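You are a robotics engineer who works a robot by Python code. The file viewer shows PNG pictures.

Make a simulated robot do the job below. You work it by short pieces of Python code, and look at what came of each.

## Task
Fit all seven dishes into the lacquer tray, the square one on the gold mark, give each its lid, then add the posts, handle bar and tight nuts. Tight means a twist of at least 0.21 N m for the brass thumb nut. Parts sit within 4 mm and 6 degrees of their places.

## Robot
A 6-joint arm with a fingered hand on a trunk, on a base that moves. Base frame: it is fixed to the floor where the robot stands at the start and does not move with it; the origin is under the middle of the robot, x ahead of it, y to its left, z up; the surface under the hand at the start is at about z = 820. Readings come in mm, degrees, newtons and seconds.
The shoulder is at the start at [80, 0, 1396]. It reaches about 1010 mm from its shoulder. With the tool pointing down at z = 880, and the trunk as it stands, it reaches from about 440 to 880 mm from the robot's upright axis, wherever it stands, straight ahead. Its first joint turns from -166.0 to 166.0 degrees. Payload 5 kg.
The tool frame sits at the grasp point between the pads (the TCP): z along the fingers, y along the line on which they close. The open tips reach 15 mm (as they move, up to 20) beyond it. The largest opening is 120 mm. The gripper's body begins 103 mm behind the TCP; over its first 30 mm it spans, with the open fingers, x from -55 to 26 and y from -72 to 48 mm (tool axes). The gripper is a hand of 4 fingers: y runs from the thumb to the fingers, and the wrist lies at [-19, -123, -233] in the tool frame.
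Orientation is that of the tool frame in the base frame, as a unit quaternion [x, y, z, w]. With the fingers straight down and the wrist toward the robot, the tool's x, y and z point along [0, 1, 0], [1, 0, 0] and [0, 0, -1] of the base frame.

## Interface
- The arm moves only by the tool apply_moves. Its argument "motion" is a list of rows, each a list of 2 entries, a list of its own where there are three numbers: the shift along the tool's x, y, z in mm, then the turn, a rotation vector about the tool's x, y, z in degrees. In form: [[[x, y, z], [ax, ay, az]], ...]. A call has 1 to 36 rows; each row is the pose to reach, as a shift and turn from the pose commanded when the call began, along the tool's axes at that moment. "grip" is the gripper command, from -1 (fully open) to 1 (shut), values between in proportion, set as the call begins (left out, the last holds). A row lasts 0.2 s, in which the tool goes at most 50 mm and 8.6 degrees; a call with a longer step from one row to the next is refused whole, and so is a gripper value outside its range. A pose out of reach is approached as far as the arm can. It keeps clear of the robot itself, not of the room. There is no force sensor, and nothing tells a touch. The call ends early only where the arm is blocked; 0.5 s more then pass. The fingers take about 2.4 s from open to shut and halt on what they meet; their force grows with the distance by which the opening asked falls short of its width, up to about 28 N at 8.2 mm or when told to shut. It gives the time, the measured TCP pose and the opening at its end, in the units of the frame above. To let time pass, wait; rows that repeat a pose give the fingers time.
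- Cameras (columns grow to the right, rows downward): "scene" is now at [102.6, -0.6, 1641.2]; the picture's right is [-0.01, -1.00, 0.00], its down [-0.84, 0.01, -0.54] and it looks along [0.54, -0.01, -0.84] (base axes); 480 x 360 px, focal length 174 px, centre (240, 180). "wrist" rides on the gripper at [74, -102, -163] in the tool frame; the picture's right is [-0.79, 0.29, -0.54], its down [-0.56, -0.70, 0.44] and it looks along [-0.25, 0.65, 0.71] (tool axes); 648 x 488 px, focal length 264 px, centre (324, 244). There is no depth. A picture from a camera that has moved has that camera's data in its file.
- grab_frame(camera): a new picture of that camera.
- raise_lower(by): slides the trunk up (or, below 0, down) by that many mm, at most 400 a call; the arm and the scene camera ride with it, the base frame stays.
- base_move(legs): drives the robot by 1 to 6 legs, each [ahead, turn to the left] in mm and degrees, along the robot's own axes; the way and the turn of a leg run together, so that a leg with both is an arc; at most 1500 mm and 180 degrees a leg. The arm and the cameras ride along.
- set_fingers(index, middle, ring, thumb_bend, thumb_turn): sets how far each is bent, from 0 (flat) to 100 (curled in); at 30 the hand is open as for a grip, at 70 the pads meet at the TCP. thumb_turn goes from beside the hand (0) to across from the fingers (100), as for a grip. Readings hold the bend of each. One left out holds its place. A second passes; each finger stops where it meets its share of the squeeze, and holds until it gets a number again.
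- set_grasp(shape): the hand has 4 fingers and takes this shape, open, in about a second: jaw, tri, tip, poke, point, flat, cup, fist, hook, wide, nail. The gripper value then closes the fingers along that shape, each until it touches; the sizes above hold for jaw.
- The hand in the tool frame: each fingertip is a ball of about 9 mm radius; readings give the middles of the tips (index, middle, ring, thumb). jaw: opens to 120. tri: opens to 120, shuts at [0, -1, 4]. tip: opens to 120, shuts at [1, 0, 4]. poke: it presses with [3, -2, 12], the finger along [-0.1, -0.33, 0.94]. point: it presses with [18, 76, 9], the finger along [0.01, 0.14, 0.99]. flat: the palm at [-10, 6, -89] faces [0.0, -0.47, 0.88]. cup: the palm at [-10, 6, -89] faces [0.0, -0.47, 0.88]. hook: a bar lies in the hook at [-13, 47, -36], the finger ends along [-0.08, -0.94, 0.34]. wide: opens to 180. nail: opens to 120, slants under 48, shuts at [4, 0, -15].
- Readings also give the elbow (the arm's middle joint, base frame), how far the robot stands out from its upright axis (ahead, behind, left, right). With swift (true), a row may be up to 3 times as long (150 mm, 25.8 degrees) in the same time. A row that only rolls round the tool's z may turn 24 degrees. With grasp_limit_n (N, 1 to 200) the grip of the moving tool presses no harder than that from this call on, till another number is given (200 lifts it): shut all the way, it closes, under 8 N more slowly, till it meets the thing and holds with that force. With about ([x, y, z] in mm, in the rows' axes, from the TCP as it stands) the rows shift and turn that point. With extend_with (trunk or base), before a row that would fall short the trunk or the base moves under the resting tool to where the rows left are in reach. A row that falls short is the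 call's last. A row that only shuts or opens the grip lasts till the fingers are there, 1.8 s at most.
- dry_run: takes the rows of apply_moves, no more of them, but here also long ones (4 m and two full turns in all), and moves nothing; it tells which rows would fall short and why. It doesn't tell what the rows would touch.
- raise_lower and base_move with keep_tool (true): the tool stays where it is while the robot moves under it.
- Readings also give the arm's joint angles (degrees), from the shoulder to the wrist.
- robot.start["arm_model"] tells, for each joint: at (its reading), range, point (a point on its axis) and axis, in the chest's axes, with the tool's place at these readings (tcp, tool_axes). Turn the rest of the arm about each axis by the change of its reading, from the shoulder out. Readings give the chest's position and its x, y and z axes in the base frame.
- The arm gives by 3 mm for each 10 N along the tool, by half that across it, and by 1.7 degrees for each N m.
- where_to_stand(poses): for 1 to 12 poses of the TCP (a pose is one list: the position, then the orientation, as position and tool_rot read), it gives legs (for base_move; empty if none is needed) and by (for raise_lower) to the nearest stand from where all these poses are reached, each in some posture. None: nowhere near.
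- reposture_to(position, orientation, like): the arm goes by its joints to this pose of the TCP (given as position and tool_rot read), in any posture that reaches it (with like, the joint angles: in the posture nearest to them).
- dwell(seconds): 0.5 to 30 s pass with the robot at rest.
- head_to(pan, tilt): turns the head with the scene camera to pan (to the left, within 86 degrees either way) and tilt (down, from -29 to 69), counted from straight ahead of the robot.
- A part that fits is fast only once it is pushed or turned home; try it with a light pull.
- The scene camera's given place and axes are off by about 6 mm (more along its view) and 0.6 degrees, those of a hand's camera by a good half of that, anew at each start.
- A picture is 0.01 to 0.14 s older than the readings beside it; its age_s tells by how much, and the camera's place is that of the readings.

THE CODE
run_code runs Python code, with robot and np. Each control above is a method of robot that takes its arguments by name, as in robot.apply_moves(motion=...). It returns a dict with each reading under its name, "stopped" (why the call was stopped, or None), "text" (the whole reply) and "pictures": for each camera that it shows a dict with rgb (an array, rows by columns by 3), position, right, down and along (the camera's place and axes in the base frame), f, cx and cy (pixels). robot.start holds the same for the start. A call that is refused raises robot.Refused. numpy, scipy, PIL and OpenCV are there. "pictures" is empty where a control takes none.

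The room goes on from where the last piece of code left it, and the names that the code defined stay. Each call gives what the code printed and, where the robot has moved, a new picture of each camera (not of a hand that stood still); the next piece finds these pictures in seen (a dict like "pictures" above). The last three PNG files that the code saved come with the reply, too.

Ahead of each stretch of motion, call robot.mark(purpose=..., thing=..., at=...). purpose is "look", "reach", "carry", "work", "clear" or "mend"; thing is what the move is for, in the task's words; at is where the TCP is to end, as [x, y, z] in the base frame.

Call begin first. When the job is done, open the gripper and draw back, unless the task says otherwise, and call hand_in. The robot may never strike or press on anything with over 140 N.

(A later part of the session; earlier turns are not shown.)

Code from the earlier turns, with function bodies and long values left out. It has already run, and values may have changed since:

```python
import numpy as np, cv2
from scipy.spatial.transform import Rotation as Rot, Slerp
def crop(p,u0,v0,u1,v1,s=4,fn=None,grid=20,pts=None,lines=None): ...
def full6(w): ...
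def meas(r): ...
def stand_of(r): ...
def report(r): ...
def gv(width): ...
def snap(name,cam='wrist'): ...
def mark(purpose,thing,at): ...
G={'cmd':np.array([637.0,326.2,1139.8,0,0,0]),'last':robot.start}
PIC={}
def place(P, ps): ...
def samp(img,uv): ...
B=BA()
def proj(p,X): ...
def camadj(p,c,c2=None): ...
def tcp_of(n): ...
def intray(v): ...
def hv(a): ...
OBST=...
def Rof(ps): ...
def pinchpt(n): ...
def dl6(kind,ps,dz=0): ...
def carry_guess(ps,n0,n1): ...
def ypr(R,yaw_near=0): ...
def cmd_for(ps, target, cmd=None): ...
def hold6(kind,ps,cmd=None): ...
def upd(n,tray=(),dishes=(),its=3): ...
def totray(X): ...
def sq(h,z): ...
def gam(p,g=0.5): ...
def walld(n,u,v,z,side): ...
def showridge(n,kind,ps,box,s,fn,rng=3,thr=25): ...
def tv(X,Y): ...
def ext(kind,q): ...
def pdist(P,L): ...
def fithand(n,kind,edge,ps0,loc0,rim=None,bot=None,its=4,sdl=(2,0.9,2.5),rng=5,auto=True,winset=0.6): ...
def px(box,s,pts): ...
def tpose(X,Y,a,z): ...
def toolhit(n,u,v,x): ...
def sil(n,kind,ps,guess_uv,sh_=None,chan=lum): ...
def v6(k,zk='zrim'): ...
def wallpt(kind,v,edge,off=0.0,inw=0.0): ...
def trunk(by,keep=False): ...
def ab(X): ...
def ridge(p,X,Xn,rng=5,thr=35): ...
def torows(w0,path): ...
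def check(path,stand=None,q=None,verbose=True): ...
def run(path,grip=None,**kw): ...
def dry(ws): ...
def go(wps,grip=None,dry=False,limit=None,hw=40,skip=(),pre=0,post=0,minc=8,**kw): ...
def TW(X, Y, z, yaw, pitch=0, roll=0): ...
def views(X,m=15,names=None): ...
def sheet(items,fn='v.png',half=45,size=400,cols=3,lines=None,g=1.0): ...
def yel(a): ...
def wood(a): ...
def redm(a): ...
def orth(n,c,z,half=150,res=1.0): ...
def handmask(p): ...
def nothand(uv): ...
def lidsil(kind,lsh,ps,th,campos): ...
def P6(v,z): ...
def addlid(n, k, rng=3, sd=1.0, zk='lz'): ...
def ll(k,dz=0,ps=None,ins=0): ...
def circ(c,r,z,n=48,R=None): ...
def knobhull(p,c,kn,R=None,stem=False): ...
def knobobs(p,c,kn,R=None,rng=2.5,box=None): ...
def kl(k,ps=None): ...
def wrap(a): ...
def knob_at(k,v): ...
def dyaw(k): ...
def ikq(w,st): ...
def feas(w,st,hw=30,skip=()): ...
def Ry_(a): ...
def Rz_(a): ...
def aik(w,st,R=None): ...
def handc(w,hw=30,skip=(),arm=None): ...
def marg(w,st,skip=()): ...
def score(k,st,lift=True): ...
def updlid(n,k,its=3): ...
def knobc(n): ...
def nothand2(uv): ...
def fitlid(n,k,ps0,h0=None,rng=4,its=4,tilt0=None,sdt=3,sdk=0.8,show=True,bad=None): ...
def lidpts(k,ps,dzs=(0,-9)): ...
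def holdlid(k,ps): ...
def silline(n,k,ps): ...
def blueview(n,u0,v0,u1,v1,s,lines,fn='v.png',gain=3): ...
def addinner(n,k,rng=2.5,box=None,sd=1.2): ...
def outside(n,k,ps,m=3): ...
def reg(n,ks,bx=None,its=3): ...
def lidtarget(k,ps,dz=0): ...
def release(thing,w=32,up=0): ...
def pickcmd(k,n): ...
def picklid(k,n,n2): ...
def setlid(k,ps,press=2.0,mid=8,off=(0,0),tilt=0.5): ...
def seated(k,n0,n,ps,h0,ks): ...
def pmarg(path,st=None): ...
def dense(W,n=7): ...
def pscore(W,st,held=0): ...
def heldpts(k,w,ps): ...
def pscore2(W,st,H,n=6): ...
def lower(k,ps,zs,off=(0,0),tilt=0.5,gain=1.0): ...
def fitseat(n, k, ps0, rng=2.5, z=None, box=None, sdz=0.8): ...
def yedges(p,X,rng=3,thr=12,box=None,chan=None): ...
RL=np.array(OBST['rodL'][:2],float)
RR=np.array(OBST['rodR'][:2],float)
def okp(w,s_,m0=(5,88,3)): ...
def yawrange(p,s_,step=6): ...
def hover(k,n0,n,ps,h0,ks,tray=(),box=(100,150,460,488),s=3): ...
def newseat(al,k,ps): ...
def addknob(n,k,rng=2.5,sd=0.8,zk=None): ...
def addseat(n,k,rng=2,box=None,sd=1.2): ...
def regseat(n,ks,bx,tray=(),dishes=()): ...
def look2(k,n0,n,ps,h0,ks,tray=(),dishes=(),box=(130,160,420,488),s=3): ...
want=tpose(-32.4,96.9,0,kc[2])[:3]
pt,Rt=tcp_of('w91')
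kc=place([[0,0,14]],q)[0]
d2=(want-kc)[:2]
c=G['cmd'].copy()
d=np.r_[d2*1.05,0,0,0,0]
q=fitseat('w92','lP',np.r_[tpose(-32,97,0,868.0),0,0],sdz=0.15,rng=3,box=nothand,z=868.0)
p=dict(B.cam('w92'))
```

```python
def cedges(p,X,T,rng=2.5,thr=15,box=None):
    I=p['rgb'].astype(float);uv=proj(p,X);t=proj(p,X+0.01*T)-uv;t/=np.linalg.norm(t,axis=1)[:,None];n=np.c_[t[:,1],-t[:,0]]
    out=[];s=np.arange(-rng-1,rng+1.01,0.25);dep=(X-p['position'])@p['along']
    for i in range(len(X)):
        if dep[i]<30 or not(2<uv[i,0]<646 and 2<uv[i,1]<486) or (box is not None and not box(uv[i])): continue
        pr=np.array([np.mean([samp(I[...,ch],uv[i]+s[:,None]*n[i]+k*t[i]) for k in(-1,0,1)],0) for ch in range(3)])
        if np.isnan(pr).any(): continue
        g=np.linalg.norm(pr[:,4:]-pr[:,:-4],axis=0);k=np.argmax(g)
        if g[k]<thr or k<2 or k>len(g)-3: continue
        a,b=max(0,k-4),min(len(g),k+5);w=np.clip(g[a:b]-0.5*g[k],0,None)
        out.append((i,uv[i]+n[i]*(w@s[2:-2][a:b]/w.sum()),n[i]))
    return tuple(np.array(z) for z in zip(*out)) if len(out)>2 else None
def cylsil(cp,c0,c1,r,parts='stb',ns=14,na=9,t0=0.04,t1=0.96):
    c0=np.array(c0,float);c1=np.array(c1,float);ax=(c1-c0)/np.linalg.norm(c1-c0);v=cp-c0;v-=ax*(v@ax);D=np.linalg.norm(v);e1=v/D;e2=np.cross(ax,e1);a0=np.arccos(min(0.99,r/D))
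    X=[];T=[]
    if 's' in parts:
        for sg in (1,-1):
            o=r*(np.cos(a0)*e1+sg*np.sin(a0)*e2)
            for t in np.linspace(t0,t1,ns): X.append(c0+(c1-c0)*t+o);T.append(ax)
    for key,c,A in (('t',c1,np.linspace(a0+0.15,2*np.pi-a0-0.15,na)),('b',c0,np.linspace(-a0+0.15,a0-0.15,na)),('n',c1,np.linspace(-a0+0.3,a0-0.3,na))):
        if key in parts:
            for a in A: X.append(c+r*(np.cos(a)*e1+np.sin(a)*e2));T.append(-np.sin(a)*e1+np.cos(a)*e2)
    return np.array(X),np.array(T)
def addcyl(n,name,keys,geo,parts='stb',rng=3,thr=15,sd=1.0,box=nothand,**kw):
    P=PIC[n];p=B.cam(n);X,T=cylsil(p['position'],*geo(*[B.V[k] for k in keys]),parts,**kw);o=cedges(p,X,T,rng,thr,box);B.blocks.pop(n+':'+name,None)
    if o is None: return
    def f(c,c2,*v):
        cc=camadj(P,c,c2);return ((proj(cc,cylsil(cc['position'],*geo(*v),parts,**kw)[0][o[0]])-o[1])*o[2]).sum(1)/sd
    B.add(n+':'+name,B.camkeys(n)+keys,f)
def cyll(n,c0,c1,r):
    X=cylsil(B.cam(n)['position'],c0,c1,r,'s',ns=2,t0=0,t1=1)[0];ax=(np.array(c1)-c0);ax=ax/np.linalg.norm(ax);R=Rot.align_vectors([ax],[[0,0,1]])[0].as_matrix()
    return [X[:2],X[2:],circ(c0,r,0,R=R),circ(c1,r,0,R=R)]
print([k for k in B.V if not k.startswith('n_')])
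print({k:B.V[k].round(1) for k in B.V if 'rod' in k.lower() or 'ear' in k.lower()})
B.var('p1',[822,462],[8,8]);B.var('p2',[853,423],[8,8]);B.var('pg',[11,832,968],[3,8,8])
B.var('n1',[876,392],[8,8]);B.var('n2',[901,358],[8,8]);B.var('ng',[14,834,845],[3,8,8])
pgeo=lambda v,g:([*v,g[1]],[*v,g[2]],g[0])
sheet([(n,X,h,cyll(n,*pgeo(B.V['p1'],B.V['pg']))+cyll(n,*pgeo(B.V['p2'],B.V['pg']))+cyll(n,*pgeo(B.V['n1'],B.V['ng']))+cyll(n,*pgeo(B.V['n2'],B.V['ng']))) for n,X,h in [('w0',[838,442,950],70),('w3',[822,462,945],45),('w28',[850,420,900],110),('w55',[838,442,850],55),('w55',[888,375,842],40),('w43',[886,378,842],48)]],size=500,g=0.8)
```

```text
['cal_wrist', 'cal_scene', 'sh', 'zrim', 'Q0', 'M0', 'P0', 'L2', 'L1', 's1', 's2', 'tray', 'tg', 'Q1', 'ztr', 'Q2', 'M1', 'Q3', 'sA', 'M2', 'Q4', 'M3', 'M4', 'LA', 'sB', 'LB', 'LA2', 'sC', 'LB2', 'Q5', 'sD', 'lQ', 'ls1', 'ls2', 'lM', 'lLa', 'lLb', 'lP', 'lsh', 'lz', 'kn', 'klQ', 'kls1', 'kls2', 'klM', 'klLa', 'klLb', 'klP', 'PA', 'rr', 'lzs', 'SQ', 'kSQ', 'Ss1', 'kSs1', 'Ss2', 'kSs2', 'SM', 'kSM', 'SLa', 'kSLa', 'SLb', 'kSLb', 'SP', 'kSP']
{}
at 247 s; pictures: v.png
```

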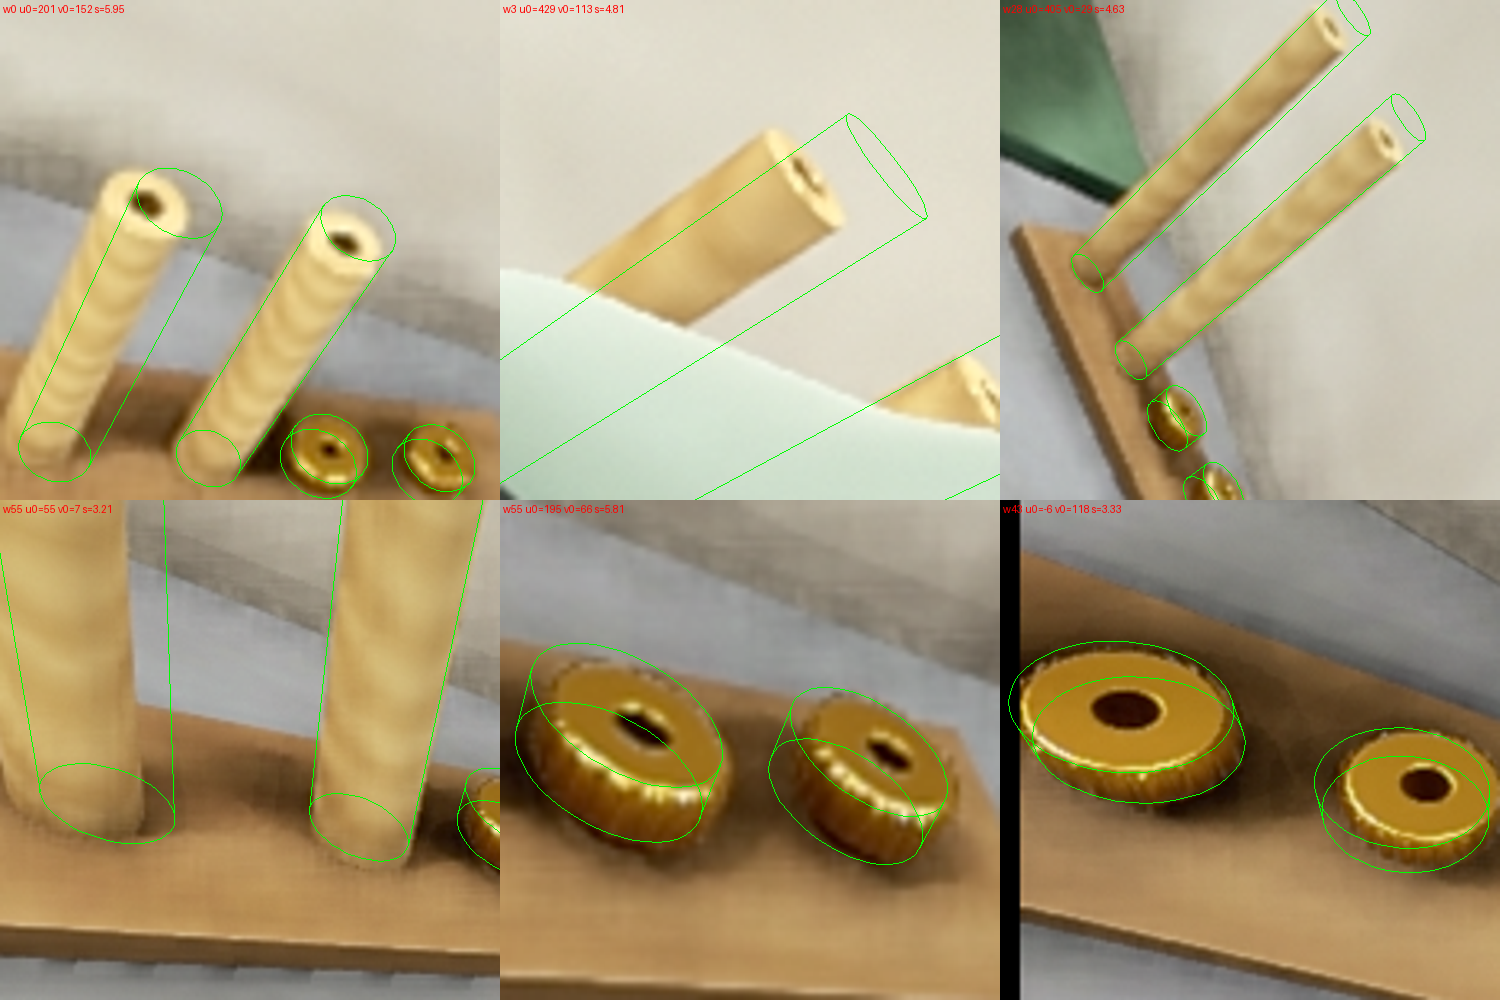

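```python
top=lambda v,g:np.array([[v[0],v[1],g[2]]])
for n,k,uv in [('w0','p1',(225.4,186.3)),('w0','p2',(258.8,192.8)),('w3','p1',(493,149.8)),('w28','p1',(476.5,34.8)),('w28','p2',(488.4,59.2))]: B.addpts(n+':t'+k,n,[k,'pg'],top,[uv],0.5)
for n,k,uv in [('w0','n1',(256.3,227.6)),('w0','n2',(276.1,228.3)),('w55','n1',(219.6,105.2)),('w55','n2',(262,109.7)),('w43','n1',(32.1,180.8)),('w43','n2',(121.9,203.9))]: B.addpts(n+':t'+k,n,[k,'ng'],top,[uv],0.5)
FREE=['p1','p2','pg','n1','n2','ng']
B.solve(4,free=FREE);B.show(*FREE)
for it in range(3):
    for k in ('p1','p2'):
        for n in ['w54','w55','w35','w36','w28','w0']: addcyl(n,k,[k,'pg'],pgeo,'sb' if n in('w54','w55') else 's',rng=[4,2.5,2][it],thr=18,sd=1.2)
    for k in ('n1','n2'):
        for n in ['w54','w55','w35','w36','w43','w44']: addcyl(n,k,[k,'ng'],pgeo,'stb',rng=[3,2,2][it],thr=25,sd=1.2,ns=2,t0=0.3,t1=0.7)
    B.solve(2,free=FREE)
B.solve(2);B.show(*FREE);B.rms(':p');B.rms(':n');B.rms(':t')
sheet([(n,X,h,cyll(n,*pgeo(B.V['p1'],B.V['pg']))+cyll(n,*pgeo(B.V['p2'],B.V['pg']))+cyll(n,*pgeo(B.V['n1'],B.V['ng']))+cyll(n,*pgeo(B.V['n2'],B.V['ng']))) for n,X,h in [('w0',[838,442,950],70),('w3',[822,462,945],45),('w28',[850,420,900],110),('w55',[838,442,850],55),('w55',[888,375,842],40),('w43',[886,378,842],48)]],size=500,g=0.8)
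```

```text
p1 [823.5, 469.32] +- [0.84, 0.5]
p2 [854.64, 424.27] +- [0.85, 0.76]
pg [11.0, 832.0, 957.78] +- [3.0, 8.0, 0.33]
n1 [875.2, 390.54] +- [0.26, 0.33]
n2 [903.5, 355.83] +- [0.34, 0.31]
ng [14.0, 834.0, 845.53] +- [3.0, 8.0, 0.41]
p1 [823.8, 469.42] +- [0.66, 0.5]
p2 [854.85, 423.64] +- [0.51, 0.4]
pg [10.98, 828.88, 957.89] +- [0.07, 0.99, 0.91]
n1 [875.97, 390.93] +- [0.46, 0.42]
n2 [904.2, 356.37] +- [0.47, 0.39]
ng [13.03, 833.22, 845.17] +- [0.12, 0.81, 0.78]
{'w54:p1': (19, 0.2), 'w55:p1': (15, 0.19), 'w28:p1': (27, 0.16), 'w0:p1': (28, 0.13), 'w54:p2': (27, 0.42), 'w55:p2': (23, 0.23), 'w35:p2': (11, 0.27), 'w36:p2': (4, 0.5), 'w28:p2': (28, 0.35), 'w0:p2': (28, 0.19)}
{'w54:n1': (10, 0.75), 'w55:n1': (12, 0.57), 'w35:n1': (14, 0.66), 'w36:n1': (12, 0.81), 'w43:n1': (12, 0.8), 'w44:n1': (6, 0.75), 'w54:n2': (12, 0.68), 'w55:n2': (13, 0.54), 'w35:n2': (13, 0.72), 'w36:n2': (15, 0.65), 'w43:n2': (15, 0.57), 'w44:n2': (16, 0.68)}
{'w4:tp': (8, 0.46), 'w0:tp': (10, 0.45), 's0:tp': (14, 0.85), 'w0:tp1': (2, 0.29), 'w0:tp2': (2, 0.23), 'w3:tp1': (2, 0.09), 'w28:tp1': (2, 0.18), 'w28:tp2': (2, 0.24), 'w0:tn1': (2, 0.58), 'w0:tn2': (2, 0.2), 'w55:tn1': (2, 0.49), 'w55:tn2': (2, 0.56), 'w43:tn1': (2, 0.86), 'w43:tn2': (2, 0.01)}
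at 247 s; pictures: v.png
```

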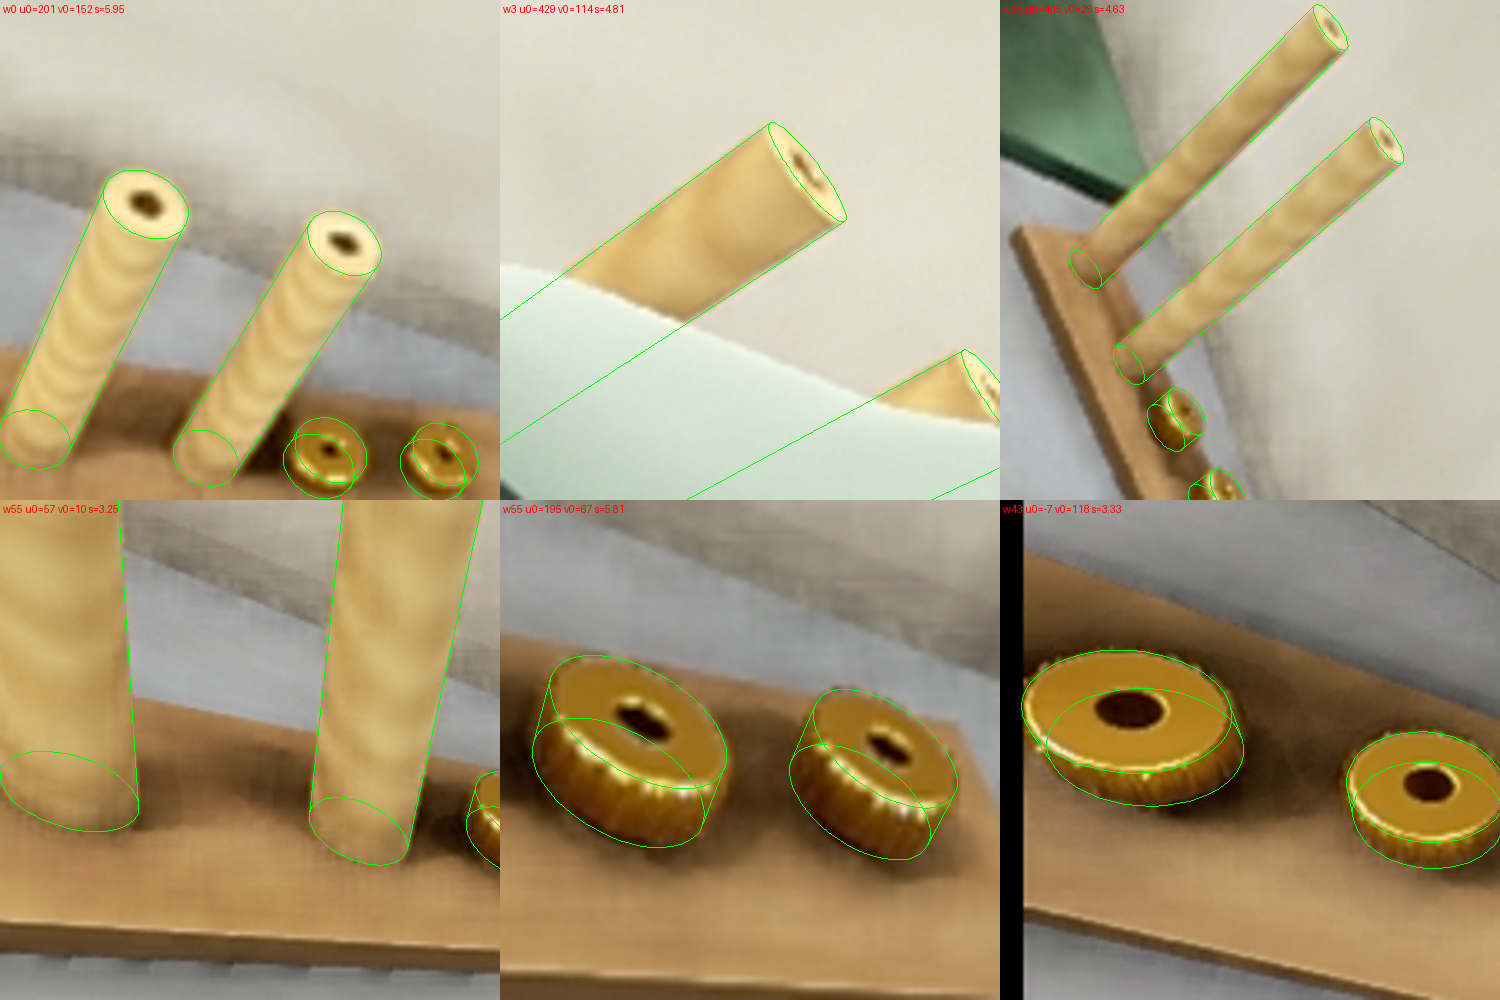

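```python
B.var('rL',RL,[3,3]);B.var('rR',RR,[3,3]);B.var('rg',[3,843,993],[1,3,3])
rgeo=lambda v,g:([*v,g[1]+10],[*v,g[2]-5],g[0])
def tipobs(n,k,rng=2.5):
    # outline of the rounded tip as a ball of the rod's radius
    P=PIC[n];p=B.cam(n)
    def geo(c,v,g):
        ce=np.array([*v,g[2]-g[0]]);r=ce-c['position'];r/=np.linalg.norm(r);u=np.array([0,0,1.])-r*r[2];u/=np.linalg.norm(u);w=np.cross(r,u);A=np.radians(np.linspace(-50,50,5))
        return ce+g[0]*(np.cos(A)[:,None]*u+np.sin(A)[:,None]*w),-np.sin(A)[:,None]*u+np.cos(A)[:,None]*w
    X,T=geo(p,B.V[k],B.V['rg']);o=cedges(p,X,T,rng,20,nothand);B.blocks.pop(n+':tip'+k,None)
    if o is not None: B.add(n+':tip'+k,B.camkeys(n)+[k,'rg'],lambda c,c2,v,g:((proj(cc:=camadj(P,c,c2),geo(cc,v,g)[0][o[0]])-o[1])*o[2]).sum(1)/1.0)
RV={'rL':['w81','w82','w83','w25','w28','w17','w61','w64'],'rR':['w52','w76','w77','w78','w19','w20','w68','w73']}
for it in range(3):
    for k,ns in RV.items():
        for n in ns:
            addcyl(n,k,[k,'rg'],rgeo,'s',rng=[2.5,2,1.5][it],thr=30,sd=1.5);tipobs(n,k,[3,2,2][it])
    B.solve(2,free=['rL','rR','rg'])
B.solve(2);B.show('rL','rR','rg','tray');B.rms('rL');B.rms('rR')
print(totray(np.array([[*B.V['rL'],0],[*B.V['rR'],0]])),np.linalg.norm(B.V['rL']-B.V['rR']))
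sheet([(n,[*B.V[k],z],h,cyll(n,[*B.V[k],843],[*B.V[k],B.V['rg'][2]],B.V['rg'][0])+[circ(B.V[k],3,975)]) for n,k,z,h in [('w83','rL',980,18),('w25','rL',980,18),('w78','rR',980,18),('w83','rL',845,25),('w68','rR',848,25),('w61','rR',848,30)]],size=500,g=0.6)
```

```text
rL [558.31, 36.09] +- [0.26, 0.27]
rR [676.89, -263.89] +- [0.36, 0.64]
rg [3.7, 843.02, 993.66] +- [0.06, 3.0, 0.63]
tray [617.99, -114.39, 21.65] +- [0.16, 0.17, 0.04]
{'w81:rL': (24, 0.32), 'w82:rL': (24, 0.18), 'w82:tiprL': (4, 0.94), 'w83:rL': (24, 0.35), 'w83:tiprL': (5, 0.87), 'w25:rL': (26, 0.08), 'w25:tiprL': (3, 1.05), 'w28:rL': (28, 0.09), 'w28:tiprL': (5, 0.97), 'w17:rL': (15, 0.28), 'w17:tiprL': (5, 0.83), 'w61:rL': (27, 0.17), 'w64:rL': (26, 0.23)}
{'w76:rR': (27, 0.22), 'w76:tiprR': (4, 1.45), 'w77:rR': (26, 0.18), 'w77:tiprR': (4, 1.56), 'w78:rR': (27, 0.23), 'w78:tiprR': (5, 1.47), 'w19:rR': (15, 0.27), 'w19:tiprR': (3, 1.52), 'w20:rR': (11, 0.31), 'w68:rR': (25, 0.22), 'w73:rR': (25, 0.21)}
[[-1.61880738e+02  3.37531438e-02  0.00000000e+00]
 [ 1.60677777e+02 -4.04935172e-01  0.00000000e+00]] 322.55881317772486
at 247 s; pictures: v.png
```

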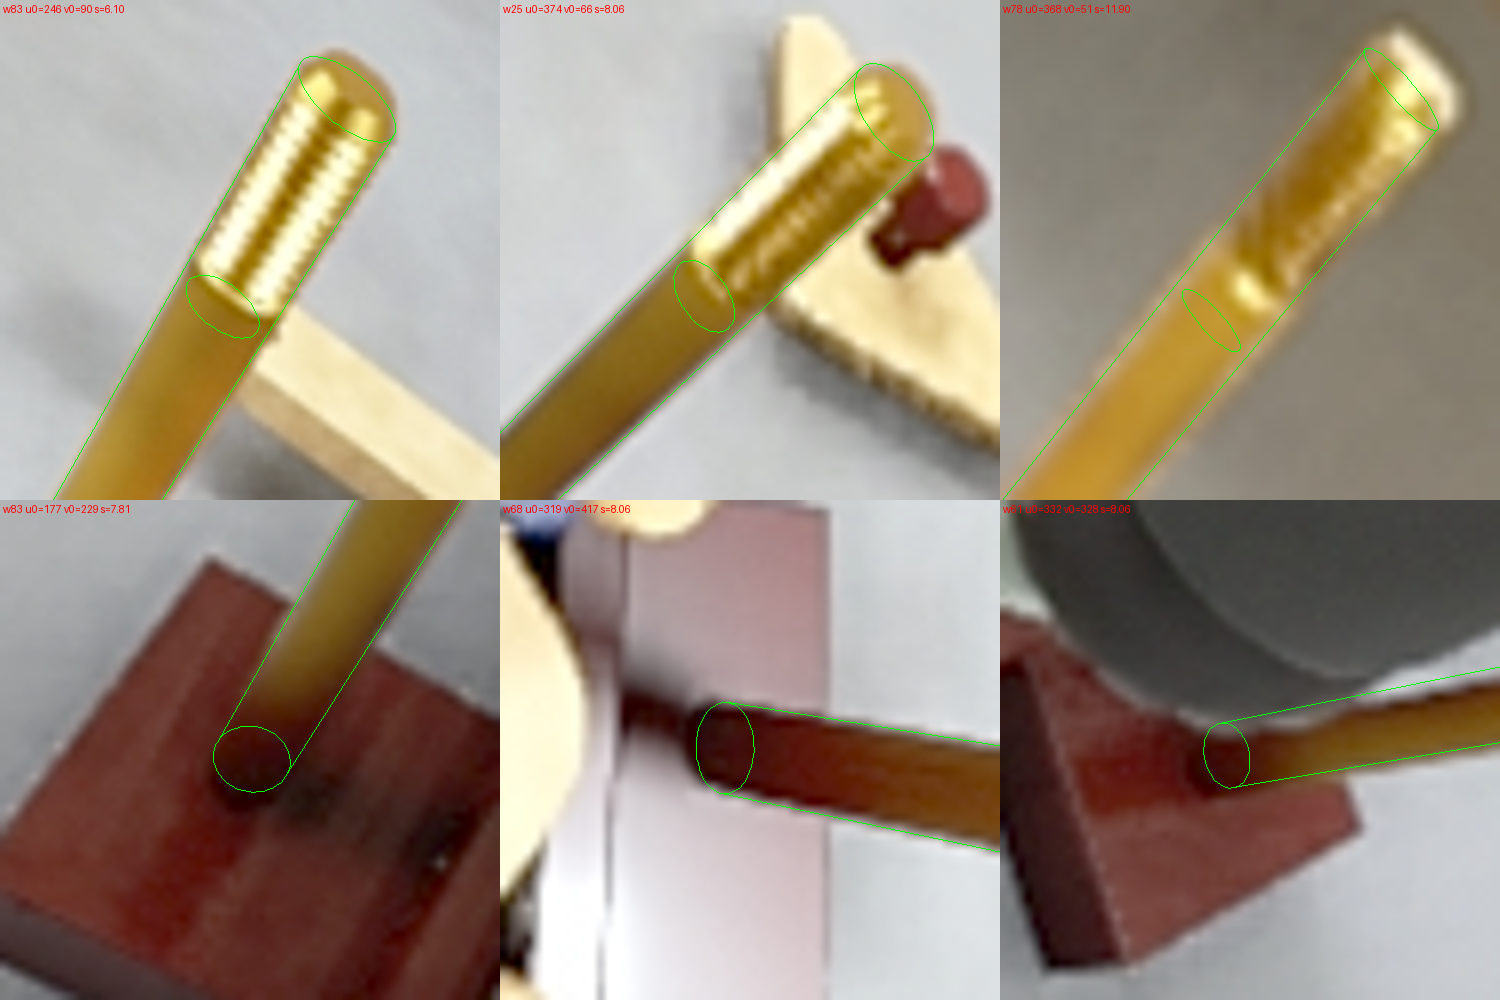

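```python
for b in [b for b in B.blocks if ':tipr' in b]: B.blocks.pop(b)
B.V['rR']=np.array([677.6,-264.9])
for it in range(2):
    for n in ['w61','w64','w65']: addcyl(n,'rR',['rR','rg'],rgeo,'s',rng=2,thr=30,sd=1.2,box=lambda uv:385<uv[0]<465,ns=24)
    for n in ['w81','w83']: addcyl(n,'rR',['rR','rg'],rgeo,'s',rng=2,thr=30,sd=1.2,box=lambda uv:475<uv[0]<515,ns=24)
    B.solve(2)
B.show('rL','rR','rg');B.rms('rR');print(totray(np.array([[*B.V['rL'],0],[*B.V['rR'],0]])),np.linalg.norm(B.V['rL']-B.V['rR']))
for nm,X in (('L',[735,105,859]),('R',[850,-198,859])): print(nm,[(v[0],v[1],v[3]) for v in views(X) if nothand(v[2])][:12])
sheet([('w88',[735,105,856],30),('w92',[735,105,856],30),('w48',[735,105,856],30),('w60',[850,-198,856],30),('w59',[850,-198,856],30),('w52',[850,-198,856],30),('w68',[792,-46,850],90),('w52',[792,-46,850],90),('w88',[792,-46,850],90)],size=500,g=0.8)
```

```text
rL [558.19, 35.97] +- [0.27, 0.28]
rR [677.17, -264.63] +- [0.24, 0.25]
rg [3.7, 843.02, 993.02] +- [0.05, 3.0, 3.0]
{'w76:rR': (27, 0.2), 'w77:rR': (26, 0.16), 'w78:rR': (27, 0.22), 'w19:rR': (15, 0.2), 'w20:rR': (11, 0.3), 'w68:rR': (25, 0.23), 'w73:rR': (25, 0.22), 'w61:rR': (29, 0.05), 'w64:rR': (29, 0.06), 'w65:rR': (29, 0.05), 'w81:rR': (15, 0.11), 'w83:rR': (14, 0.14)}
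[[-1.61822863e+02 -9.01170030e-02  0.00000000e+00]
 [ 1.61472969e+02 -4.00184734e-01  0.00000000e+00]] 323.2959812999289
L [(140, 'w36', 60), (155, 'w33', 55), (155, 'w90', 61), (156, 'w89', 61), (158, 'w88', 62), (162, 'w91', 60), (165, 'w35', 65), (166, 'w92', 59), (172, 'w87', 63), (184, 'w32', 60), (210, 'w34', 65), (213, 'w46', 45)]
R [(105, 'w60', 81), (122, 'w59', 83), (199, 'w31', 51), (227, 'w30', 57), (254, 'w29', 48), (269, 'w52', 37), (269, 'w53', 37), (278, 'w27', 25), (279, 'w26', 25), (283, 'w51', 39), (285, 'w78', 29), (293, 'w77', 30)]
at 247 s; pictures: v.png
```

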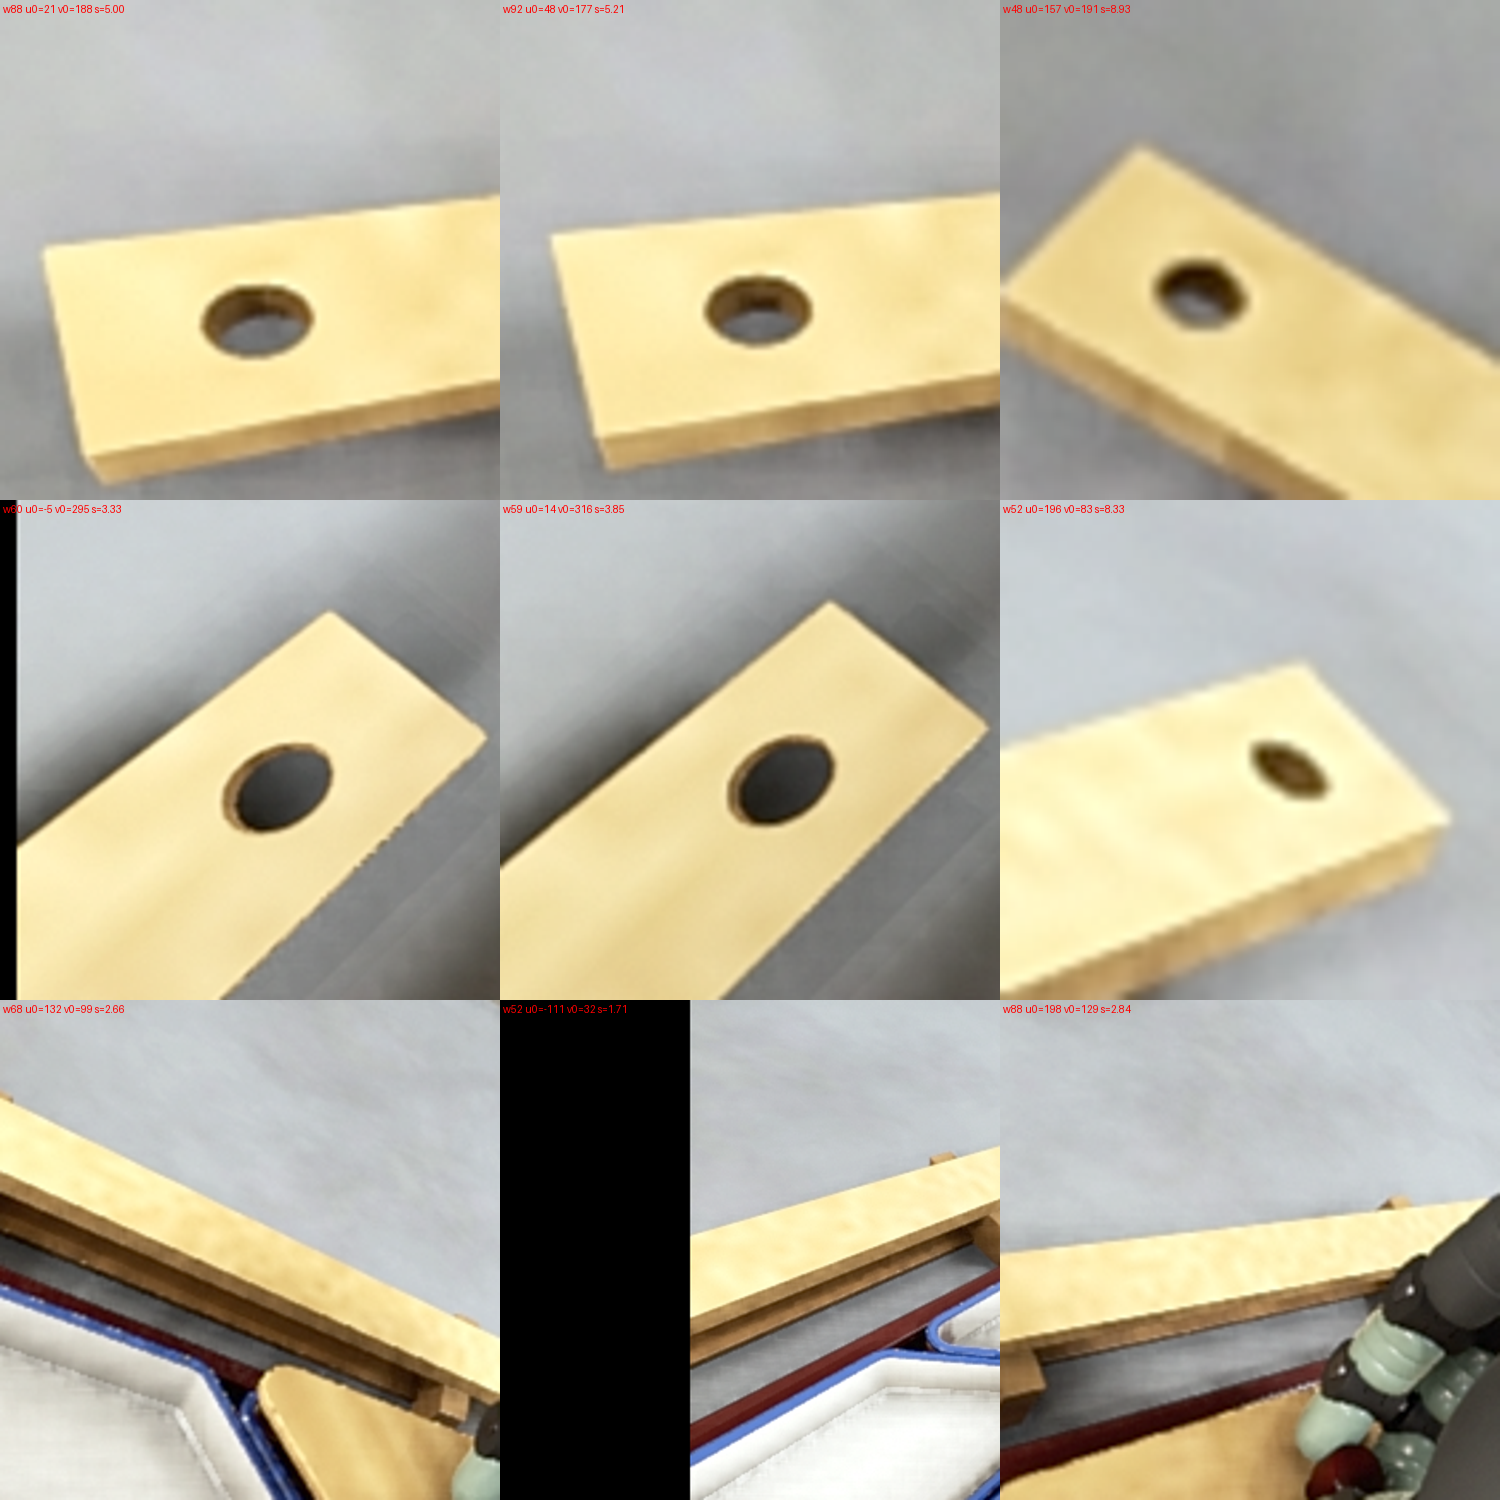

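```python
B.var('bar',[792,-46,21],[10,10,3]);B.var('bg',[858,182,13,8,161.6,5],[4,5,3,3,3,2])
# bar frame: local x across (away), local y along (left); origin on the top face
def barp(g,names):
    D={'fl':[g[2],g[1],0],'nl':[-g[2],g[1],0],'nlb':[-g[2],g[1],-g[3]],'hl':[0,g[4],0],'fr':[g[2],-g[1],0],'nr':[-g[2],-g[1],0],'nrb':[-g[2],-g[1],-g[3]],'hr':[0,-g[4],0]}
    return np.array([D[k] for k in names],float)
OB={'w88':{'fl':(29.6,237.4),'nl':(38.2,279.2),'nlb':(42.4,285),'hl':(72.4,252.2)},'w92':{'fl':(58,221.9),'nl':(66.8,260.9),'nlb':(68.7,267.2),'hl':(97.5,236.7)},'w48':{'fl':(172.7,207.2),'hl':(179.4,223.9)},
'w60':{'fr':(94.1,328),'nr':(141.5,366.5),'hr':(78.2,381.5)},'w59':{'fr':(99.7,342),'nr':(141,375.2),'hr':(87.2,389)},'w52':{'fr':(232.4,102.3),'nr':(250.3,121.2),'nrb':(247,127.7),'hr':(230.8,115.5)}}
for n,o in OB.items(): B.addpts(n+':barp',n,['bar','bg'],(lambda names:lambda v,g:place(barp(g,names),P6(v,g[0])))(list(o)),list(o.values()),0.6)
B.solve(3,free=['bar','bg'])
def holefn(sg): return lambda v,g:place(circ([0,sg*g[4]],g[5],0,24)[:-1],P6(v,g[0]))
for it in range(2):
    for n,sg in (('w88',1),('w92',1),('w48',1),('w60',-1),('w59',-1),('w52',-1)):
        X=holefn(sg)(B.V['bar'],B.V['bg']);o=cedges(B.cam(n),X,np.roll(X,-1,0)-np.roll(X,1,0),2,30)
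        if o is not None: B.addnorm(n+':barh',n,['bar','bg'],holefn(sg),o,1.0)
    B.solve(2)
B.show('bar','bg');B.rms(':bar')
def barl(ps):
    g=B.V['bg'];R=np.array([[g[2],g[1]],[-g[2],g[1]],[-g[2],-g[1]],[g[2],-g[1]],[g[2],g[1]]])
    return [place(R,ps),place(np.c_[R,np.full(5,-g[3])][1:3],ps),place(circ([0,g[4]],g[5],0),ps),place(circ([0,-g[4]],g[5],0),ps)]
L=barl(P6(B.V['bar'],B.V['bg'][0]))
sheet([('w88',[735,105,856],30,L),('w60',[850,-198,856],30,L),('w52',[850,-198,856],30,L)],size=500,g=0.8)
print(intray(B.V['bar']))
```

```text
bar [785.12, -48.65, 21.57] +- [0.29, 0.22, 0.07]
bg [858.59, 178.16, 12.95, 9.28, 162.28, 4.77] +- [0.77, 0.2, 0.11, 0.53, 0.17, 0.04]
{'w88:barp': (8, 0.44), 'w92:barp': (8, 0.37), 'w48:barp': (4, 0.21), 'w60:barp': (6, 0.63), 'w59:barp': (6, 0.29), 'w52:barp': (8, 0.23), 'w88:barh': (24, 0.12), 'w92:barh': (24, 0.09), 'w48:barh': (24, 0.26), 'w60:barh': (24, 0.27), 'w59:barh': (24, 0.17), 'w52:barh': (24, 0.39)}
[ 5.62693645e-01  1.79609432e+02 -7.74065186e-02]
at 247 s; pictures: v.png
```

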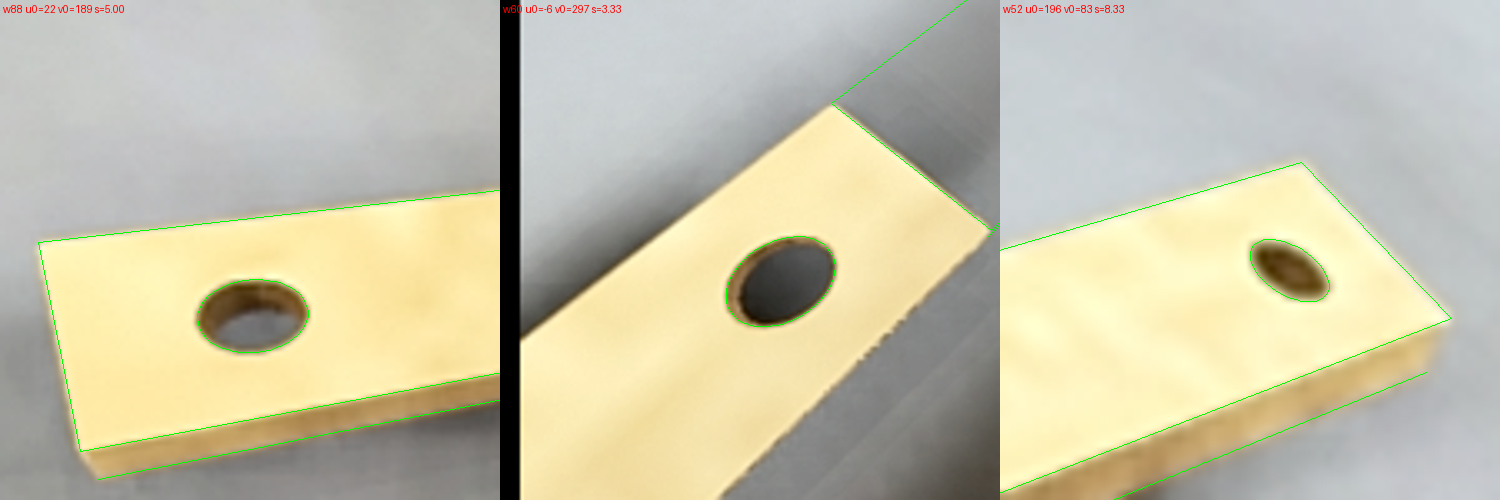

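```python
OBST['rodL']=(*B.V['rL'],838,997,4);OBST['rodR']=(*B.V['rR'],838,997,4)
OBST['post1']=(*B.V['p1'],828,960,11);OBST['post2']=(*B.V['p2'],828,960,11)
RL=B.V['rL'].copy();RR=B.V['rR'].copy()
def simlegs(s0,legs,n=12):
    x,y,h=s0;out=[(x,y,h)]
    for d,t in legs:
        for i in range(n):
            h+=t/n/2;x+=d/n*np.cos(np.radians(h));y+=d/n*np.sin(np.radians(h));h+=t/n/2;out.append((x,y,h))
    return np.array(out)
LEG=437*hv(21.6)+154*hv(111.6);print(LEG,G['last']['robot x, y, heading'])
s0=(272,-109.5,-43.9)
for legs in ([[-50,18],[-190,6],[55,65]],[[-45,20],[-190,0],[0,40],[45,28]],[[-235,30],[60,60]],[[-40,20],[-200,10],[65,60]]):
    P=simlegs(s0,legs);d=np.hypot(*(LEG-P[:,:2]).T);rel=wrap(np.degrees(np.arctan2(*(LEG-P[:,:2]).T[::-1]))-P[:,2])
    e=P[-1];sh=e[:2]+80*hv(e[2]);print(legs,'end',e.round(0),'sh',sh.round(0),'min side dist',d[np.abs(np.abs(rel)-90)<35].min().round(0),'min',d.min().round(0),'nut',np.hypot(*(B.V['n2']-sh)).round(0),'rodL',np.hypot(*(RL-sh)).round(0),'rodR',np.hypot(*(RR-sh)).round(0))
    s_=(*e,1558);print('    twist',yawrange([*RL,990],s_),yawrange([*RR,990],s_),'hover',yawrange([*RL,1120],s_),yawrange([*RR,1120],s_))
crop(B.cam('s0'),0,0,480,360,2,'v.png',grid=40,lines=[circ([90,16],340,0),circ(LEG,25,0),np.array([[*LEG,0],[*LEG,790]])])
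```

```text
[349.62114322 304.05600835] [273.3, -105.3, -43.9]
[[-50, 18], [-190, 6], [55, 65]] end [107.   4.  45.] sh [164.  61.] min side dist 399.0 min 386.0 nut 797.0 rodL 395.0 rodR 608.0
    twist (162, -82, 80) (222, -152, 70) hover (96, -52, 44) (168, -110, 58)
[[-45, 20], [-190, 0], [0, 40], [45, 28]] end [100.  15.  44.] sh [157.  70.] min side dist 402.0 min 382.0 nut 800.0 rodL 403.0 rodR 619.0
    twist (168, -89, 79) (210, -147, 63) hover (96, -53, 43) (180, -117, 63)
[[-235, 30], [60, 60]] end [124.  19.  46.] sh [179.  76.] min side dist 385.0 min 364.0 nut 777.0 rodL 381.0 rodR 604.0
    twist (162, -84, 78) (222, -154, 68) hover (96, -54, 42) (168, -112, 56)
[[-40, 20], [-200, 10], [65, 60]] end [110.  -5.  46.] sh [165.  52.] min side dist 404.0 min 392.0 nut 799.0 rodL 393.0 rodR 602.0
    twist (162, -80, 82) (222, -152, 70) hover (96, -50, 46) (168, -110, 58)
at 247 s; pictures: v.png
```

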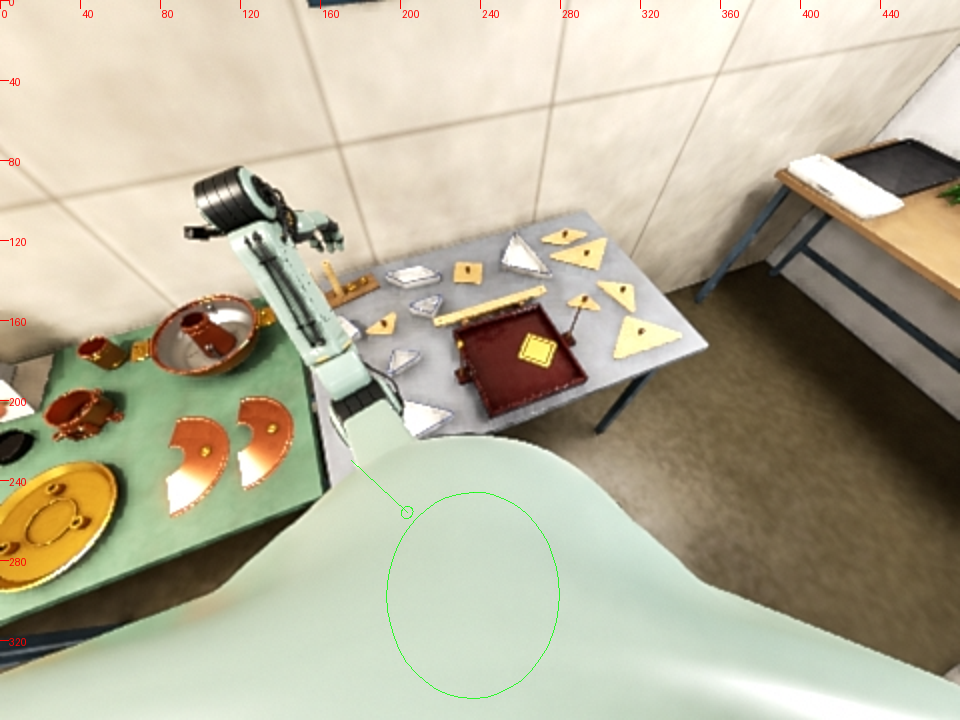

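```python
legs=[[-40,20],[-208,7],[58,62]]
P=simlegs(s0,legs);print(P[-1].round(0),np.hypot(*(LEG-P[:,:2]).T).min())
wk=G['cmd']+[4,-3,75,0,0,0]
M=[marg(wk,(*p_,1403)) for p_ in P];print([(round(m['over']),round(m['el']),round(m['jm']),round(m['arm'])) for m in M[::3]])
mark('clear','parallelogram lid',[688,-46,958])
run(np.array([G['cmd']+[4.5,-3.5,2,0,0,0]]))
trunk(70)
snap('w93')
```

```text
[98. -1. 45.] 395.93175271150363
[(-394, 9, 8, 99), (-397, 15, 9, 99), (-399, 21, 10, 99), (-399, 27, 10, 99), (-399, 32, 10, 99), (-370, 9, 15, 99), (-335, -24, 18, 99), (-297, -61, 20, 99), (-255, -101, 23, 99), (-272, -92, 23, 99), (-282, -79, 23, 99), (-286, -64, 24, 99), (-281, -49, 25, 99)]
t 247.4 pos [687.4 -46.6 884.4] err [0.3 3.1 3.9] roterr [-0.11  0.1  -0.15] w 31.3 q [-77.8, -5.0, 0.0, 135.4, -34.3, -107.0, 45.9] chest [272.2, -109.4, 1333.6] stopped None
t 248.8 pos [688.5 -46.3 953.3] err [1.4 3.4 3.3] roterr [-0.15 -0.06 -0.25] w 30.8 q [-77.8, -5.1, 0.0, 135.3, -34.4, -106.7, 46.0] chest [271.3, -108.5, 1403.1] stopped None
at 249 s; pictures: scene, wrist
```

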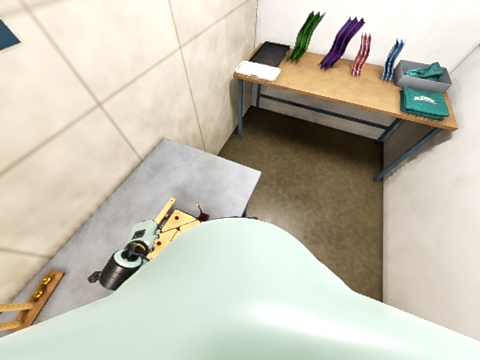

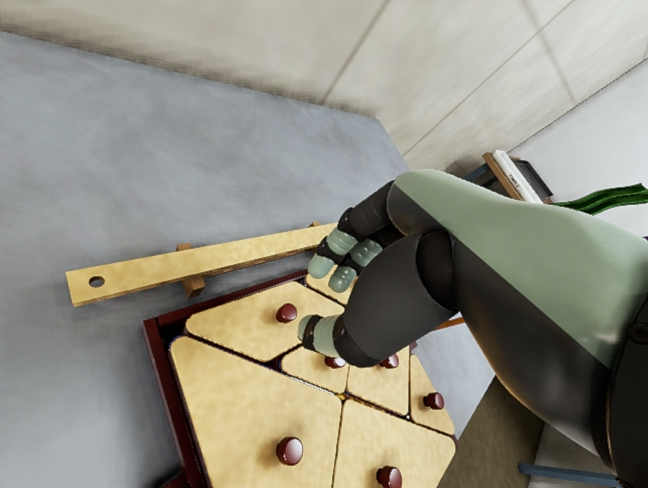

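```python
for b in [b for b in B.blocks if b.endswith('SLb')]: B.blocks.pop(b)
B.pri['SLb']=(B.V['SLb'].copy(),np.array([3.,3,3]))
regseat('w93',['SLb','SLa','SQ','SP','Ss2'],None,[(0,3,0.03,0.35)])
for k in ['SQ','Ss1','Ss2','SM','SLa','SLb','SP']: print(k,intray(B.V[k]).round(1))
mark('reach','post',[855,424,945])
r=robot.base_move(legs=legs,keep_tool=True);G['last']=r;print(r['text']);report(r)
```

```text
{'w93:kSLb': (23, 0.58), 'w93:kSLa': (12, 0.42), 'w93:kSQ': (14, 0.3), 'w93:kSP': (15, 0.29), 'w93:kSs2': (23, 0.17), 'w93:e03_0.03': (9, 0.06), 'w93:SLb': (38, 0.43), 'w93:SLa': (32, 0.46), 'w93:SQ': (28, 0.12), 'w93:SP': (38, 0.18)}
noise [-0.1  -0.49  0.4   0.12  0.11  0.04] tcp [688.8 -45.5 954.1] err [1.7 4.1 4.2]
SQ [ 66.7   1.6 -45.6]
Ss1 [-1.000e-01  4.110e+01 -1.804e+02]
Ss2 [109.5 -65.8  91.4]
SM [ 88.3  88.  -45.2]
SLa [  0.2 -86.5  -0.3]
SLb [-87.   -1.5 -89.6]
SP [-31.6  96.5  -0.3]
time_s: 265.4
position: [688.0, -62.0, 952.9]
tool_rot: [0.868, 0.497, 0.011, 0.004]
width: 30.8
shape: tri
bend: [60.0, 60.0, 95.0, 59.0, 100.0]
fingertips: [[11.0, 23.3, 4.5], [-11.4, 24.5, 5.0], [-33.7, -8.3, -65.6], [0.7, -26.2, 3.0]]
joint angles: [53.3, 12.1, 0.0, 114.3, -11.6, -90.0, 16.7]
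elbow: [274.9, 36.1, 1011.1]
trunk travel left (down, up): [-683.0, 157.0]
robot x, y, heading: [94.0, 3.1, 43.1]
stands out: [440.0, 296.0, 338.0, 525.0]
chest position: [93.0, 1.1, 1403.7]
chest axes: [[0.7294, 0.6841, 0.0001], [-0.6841, 0.7294, 0.0001], [0.0, -0.0001, 1.0]]
head pan, tilt: [-0.6, 57.6]
t 265.4 pos [688.  -62.  952.9] err [  0.9 -12.3   2.9] roterr [-0.17 -0.21 -1.74] w 30.8 q [53.3, 12.1, 0.0, 114.3, -11.6, -90.0, 16.7] chest [93.0, 1.1, 1403.7] stopped None
at 265 s; pictures: scene, wrist
```

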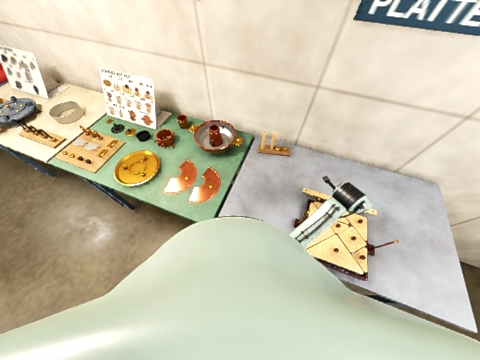

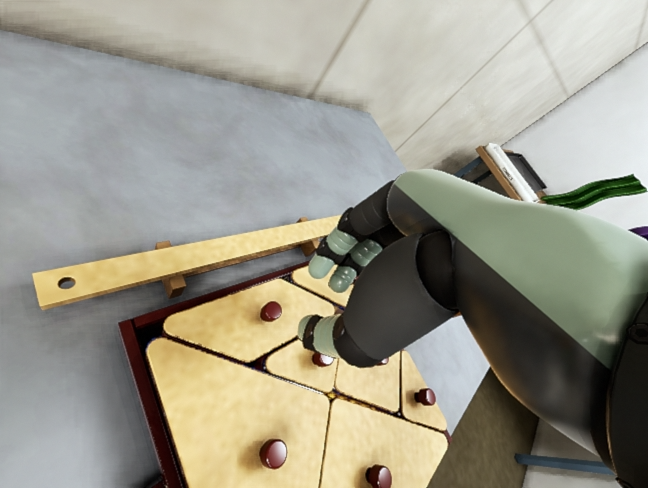

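```python
def resync():
    p,R=meas(G['last']);G['cmd']=np.r_[p,ypr(R,G['cmd'][3])];print('cmd',G['cmd'].round(2))
resync()
snap('w94');regseat('w94',['SLb','SLa','SQ','SP','Ss2'],None,[(0,3,0.03,0.35)])
st=stand_of(G['last']);print(st)
p2=B.V['p2'];sh=np.array(st[:2])+80*hv(st[2])
for y in (10,28,38,45): print(y,{k:np.round(v) for k,v in marg(full6([*p2,940,y]),st).items()},round(handc(full6([*p2,940,y]),40,('post2',))))
for nm,R_ in (('L',RL),('R',RR)):
    for y in (-30,-10,10,30): print(nm,y,[(round(m['over']),round(m['el']),round(m['jm'])) for m in (marg(full6([*R_,1118,y]),(*st[:3],1558)),marg(full6([*R_,950,y]),(*st[:3],1390)))])
```

```text
cmd [ 6.880e+02 -6.200e+01  9.529e+02 -3.042e+01  1.020e+00  8.700e-01]
{'w94:kSLb': (23, 0.61), 'w94:kSLa': (12, 0.42), 'w94:kSP': (23, 0.21), 'w94:kSs2': (23, 0.2), 'w94:e03_0.03': (9, 0.17), 'w94:SLb': (42, 0.56), 'w94:SLa': (35, 0.56), 'w94:SQ': (24, 0.11), 'w94:SP': (50, 0.17)}
noise [-0.42 -0.5  -0.53  0.1   0.03 -0.1 ] tcp [686.7 -61.9 954.2] err [-1.3  0.1  1.3]
(93.0, 1.1, np.float64(43.164406959229645), 1403.7)
10 {'over': np.float64(-41.0), 'el': np.float64(-296.0), 'jm': np.float64(48.0), 'arm': np.int64(99), 'ez': np.float64(1161.0), 'q': array([ 14.,  48.,   0.,  50., -13., -64.,  21.])} 14
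28 {'over': np.float64(-41.0), 'el': np.float64(-291.0), 'jm': np.float64(48.0), 'arm': np.int64(99), 'ez': np.float64(1161.0), 'q': array([ 17.,  48.,   0.,  50.,   1., -61.,  -2.])} 19
38 {'over': np.float64(-35.0), 'el': np.float64(-295.0), 'jm': np.float64(45.0), 'arm': np.int64(99), 'ez': np.float64(1170.0), 'q': array([ 19.,  50.,   0.,  47.,   9., -61., -16.])} 19
45 {'over': np.float64(-29.0), 'el': np.float64(-300.0), 'jm': np.float64(42.0), 'arm': np.int64(99), 'ez': np.float64(1180.0), 'q': array([ 20.,  51.,   0.,  44.,  15., -61., -25.])} 20
L -30 [(-393, 18, 11), (-393, 18, 11)]
L -10 [(-400, 22, 10), (-400, 22, 10)]
L 10 [(-390, 11, 12), (-390, 11, 12)]
L 30 [(-366, -4, 11), (-366, -4, 11)]
R -30 [(-216, -34, 28), (-216, -34, 28)]
R -10 [(-199, -25, 26), (-199, -25, 26)]
R 10 [(-168, -18, 21), (-168, -18, 21)]
R 30 [(-130, -16, 15), (-130, -16, 15)]
at 265 s; pictures: none, as the robot has not moved
```

```python
w=full6([*(p2-2*hv(20)),982,20])
wps=[[770,90,985,-10],w+[0,0,25,0,0,0],w]
mark('reach','post',[*p2,943])
go(wps,blend=[100,25],grip=gv(38),skip=('post2','post1'))
snap('w95');B.cam('w95')
for it in range(3):
    for k in ('p1','p2'): addcyl('w95',k,[k,'pg'],pgeo,'stb',rng=[4,2.5,2][it],thr=18,sd=1.2)
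    B.solve(2)
B.rms('w95:');B.show('p1','p2','pg');print(B.V['n_w95'].round(2),tcp_of('w95')[0].round(1),G['cmd'].round(1),G['last']['fingertips'])
n='w95';crop(B.cam(n),130,170,450,430,3.5,'v.png',lines=cyll(n,*pgeo(B.V['p1'],B.V['pg']))+cyll(n,*pgeo(B.V['p2'],B.V['pg'])))
```

```text
rows 15 ik err 0.0 qmin [ 16.  13.   0.  57. -12. -91.   8.] qmax [ 52.  49.   0. 113.  -5. -69.  17.] maxstep 7.7
clear {} every row is in reach
t 268.8 pos [849.9 426.2 984.7] err [-3.   3.2  2.7] roterr [-0.25  0.04  0.2 ] w 38.2 q [15.4, 47.8, 0.0, 58.6, -5.0, -69.8, 7.7] chest [92.9, 1.2, 1403.7] stopped None
{'w95:p1': (44, 0.25), 'w95:p2': (27, 0.29)}
p1 [823.51, 469.19] +- [0.53, 0.42]
p2 [854.75, 423.57] +- [0.48, 0.37]
pg [10.95, 829.1, 957.56] +- [0.07, 0.97, 0.86]
[-0.2  -0.35 -0.18 -0.   -0.1   0.03] [849.8 425.4 984.5] [852.9 423.  982.   20.    0.    0. ] [[11.0, 27.7, 4.6], [-11.7, 28.0, 5.9], [-33.7, -8.3, -65.6], [0.2, -29.1, 3.2]]
at 269 s; pictures: scene, wrist, v.png
```

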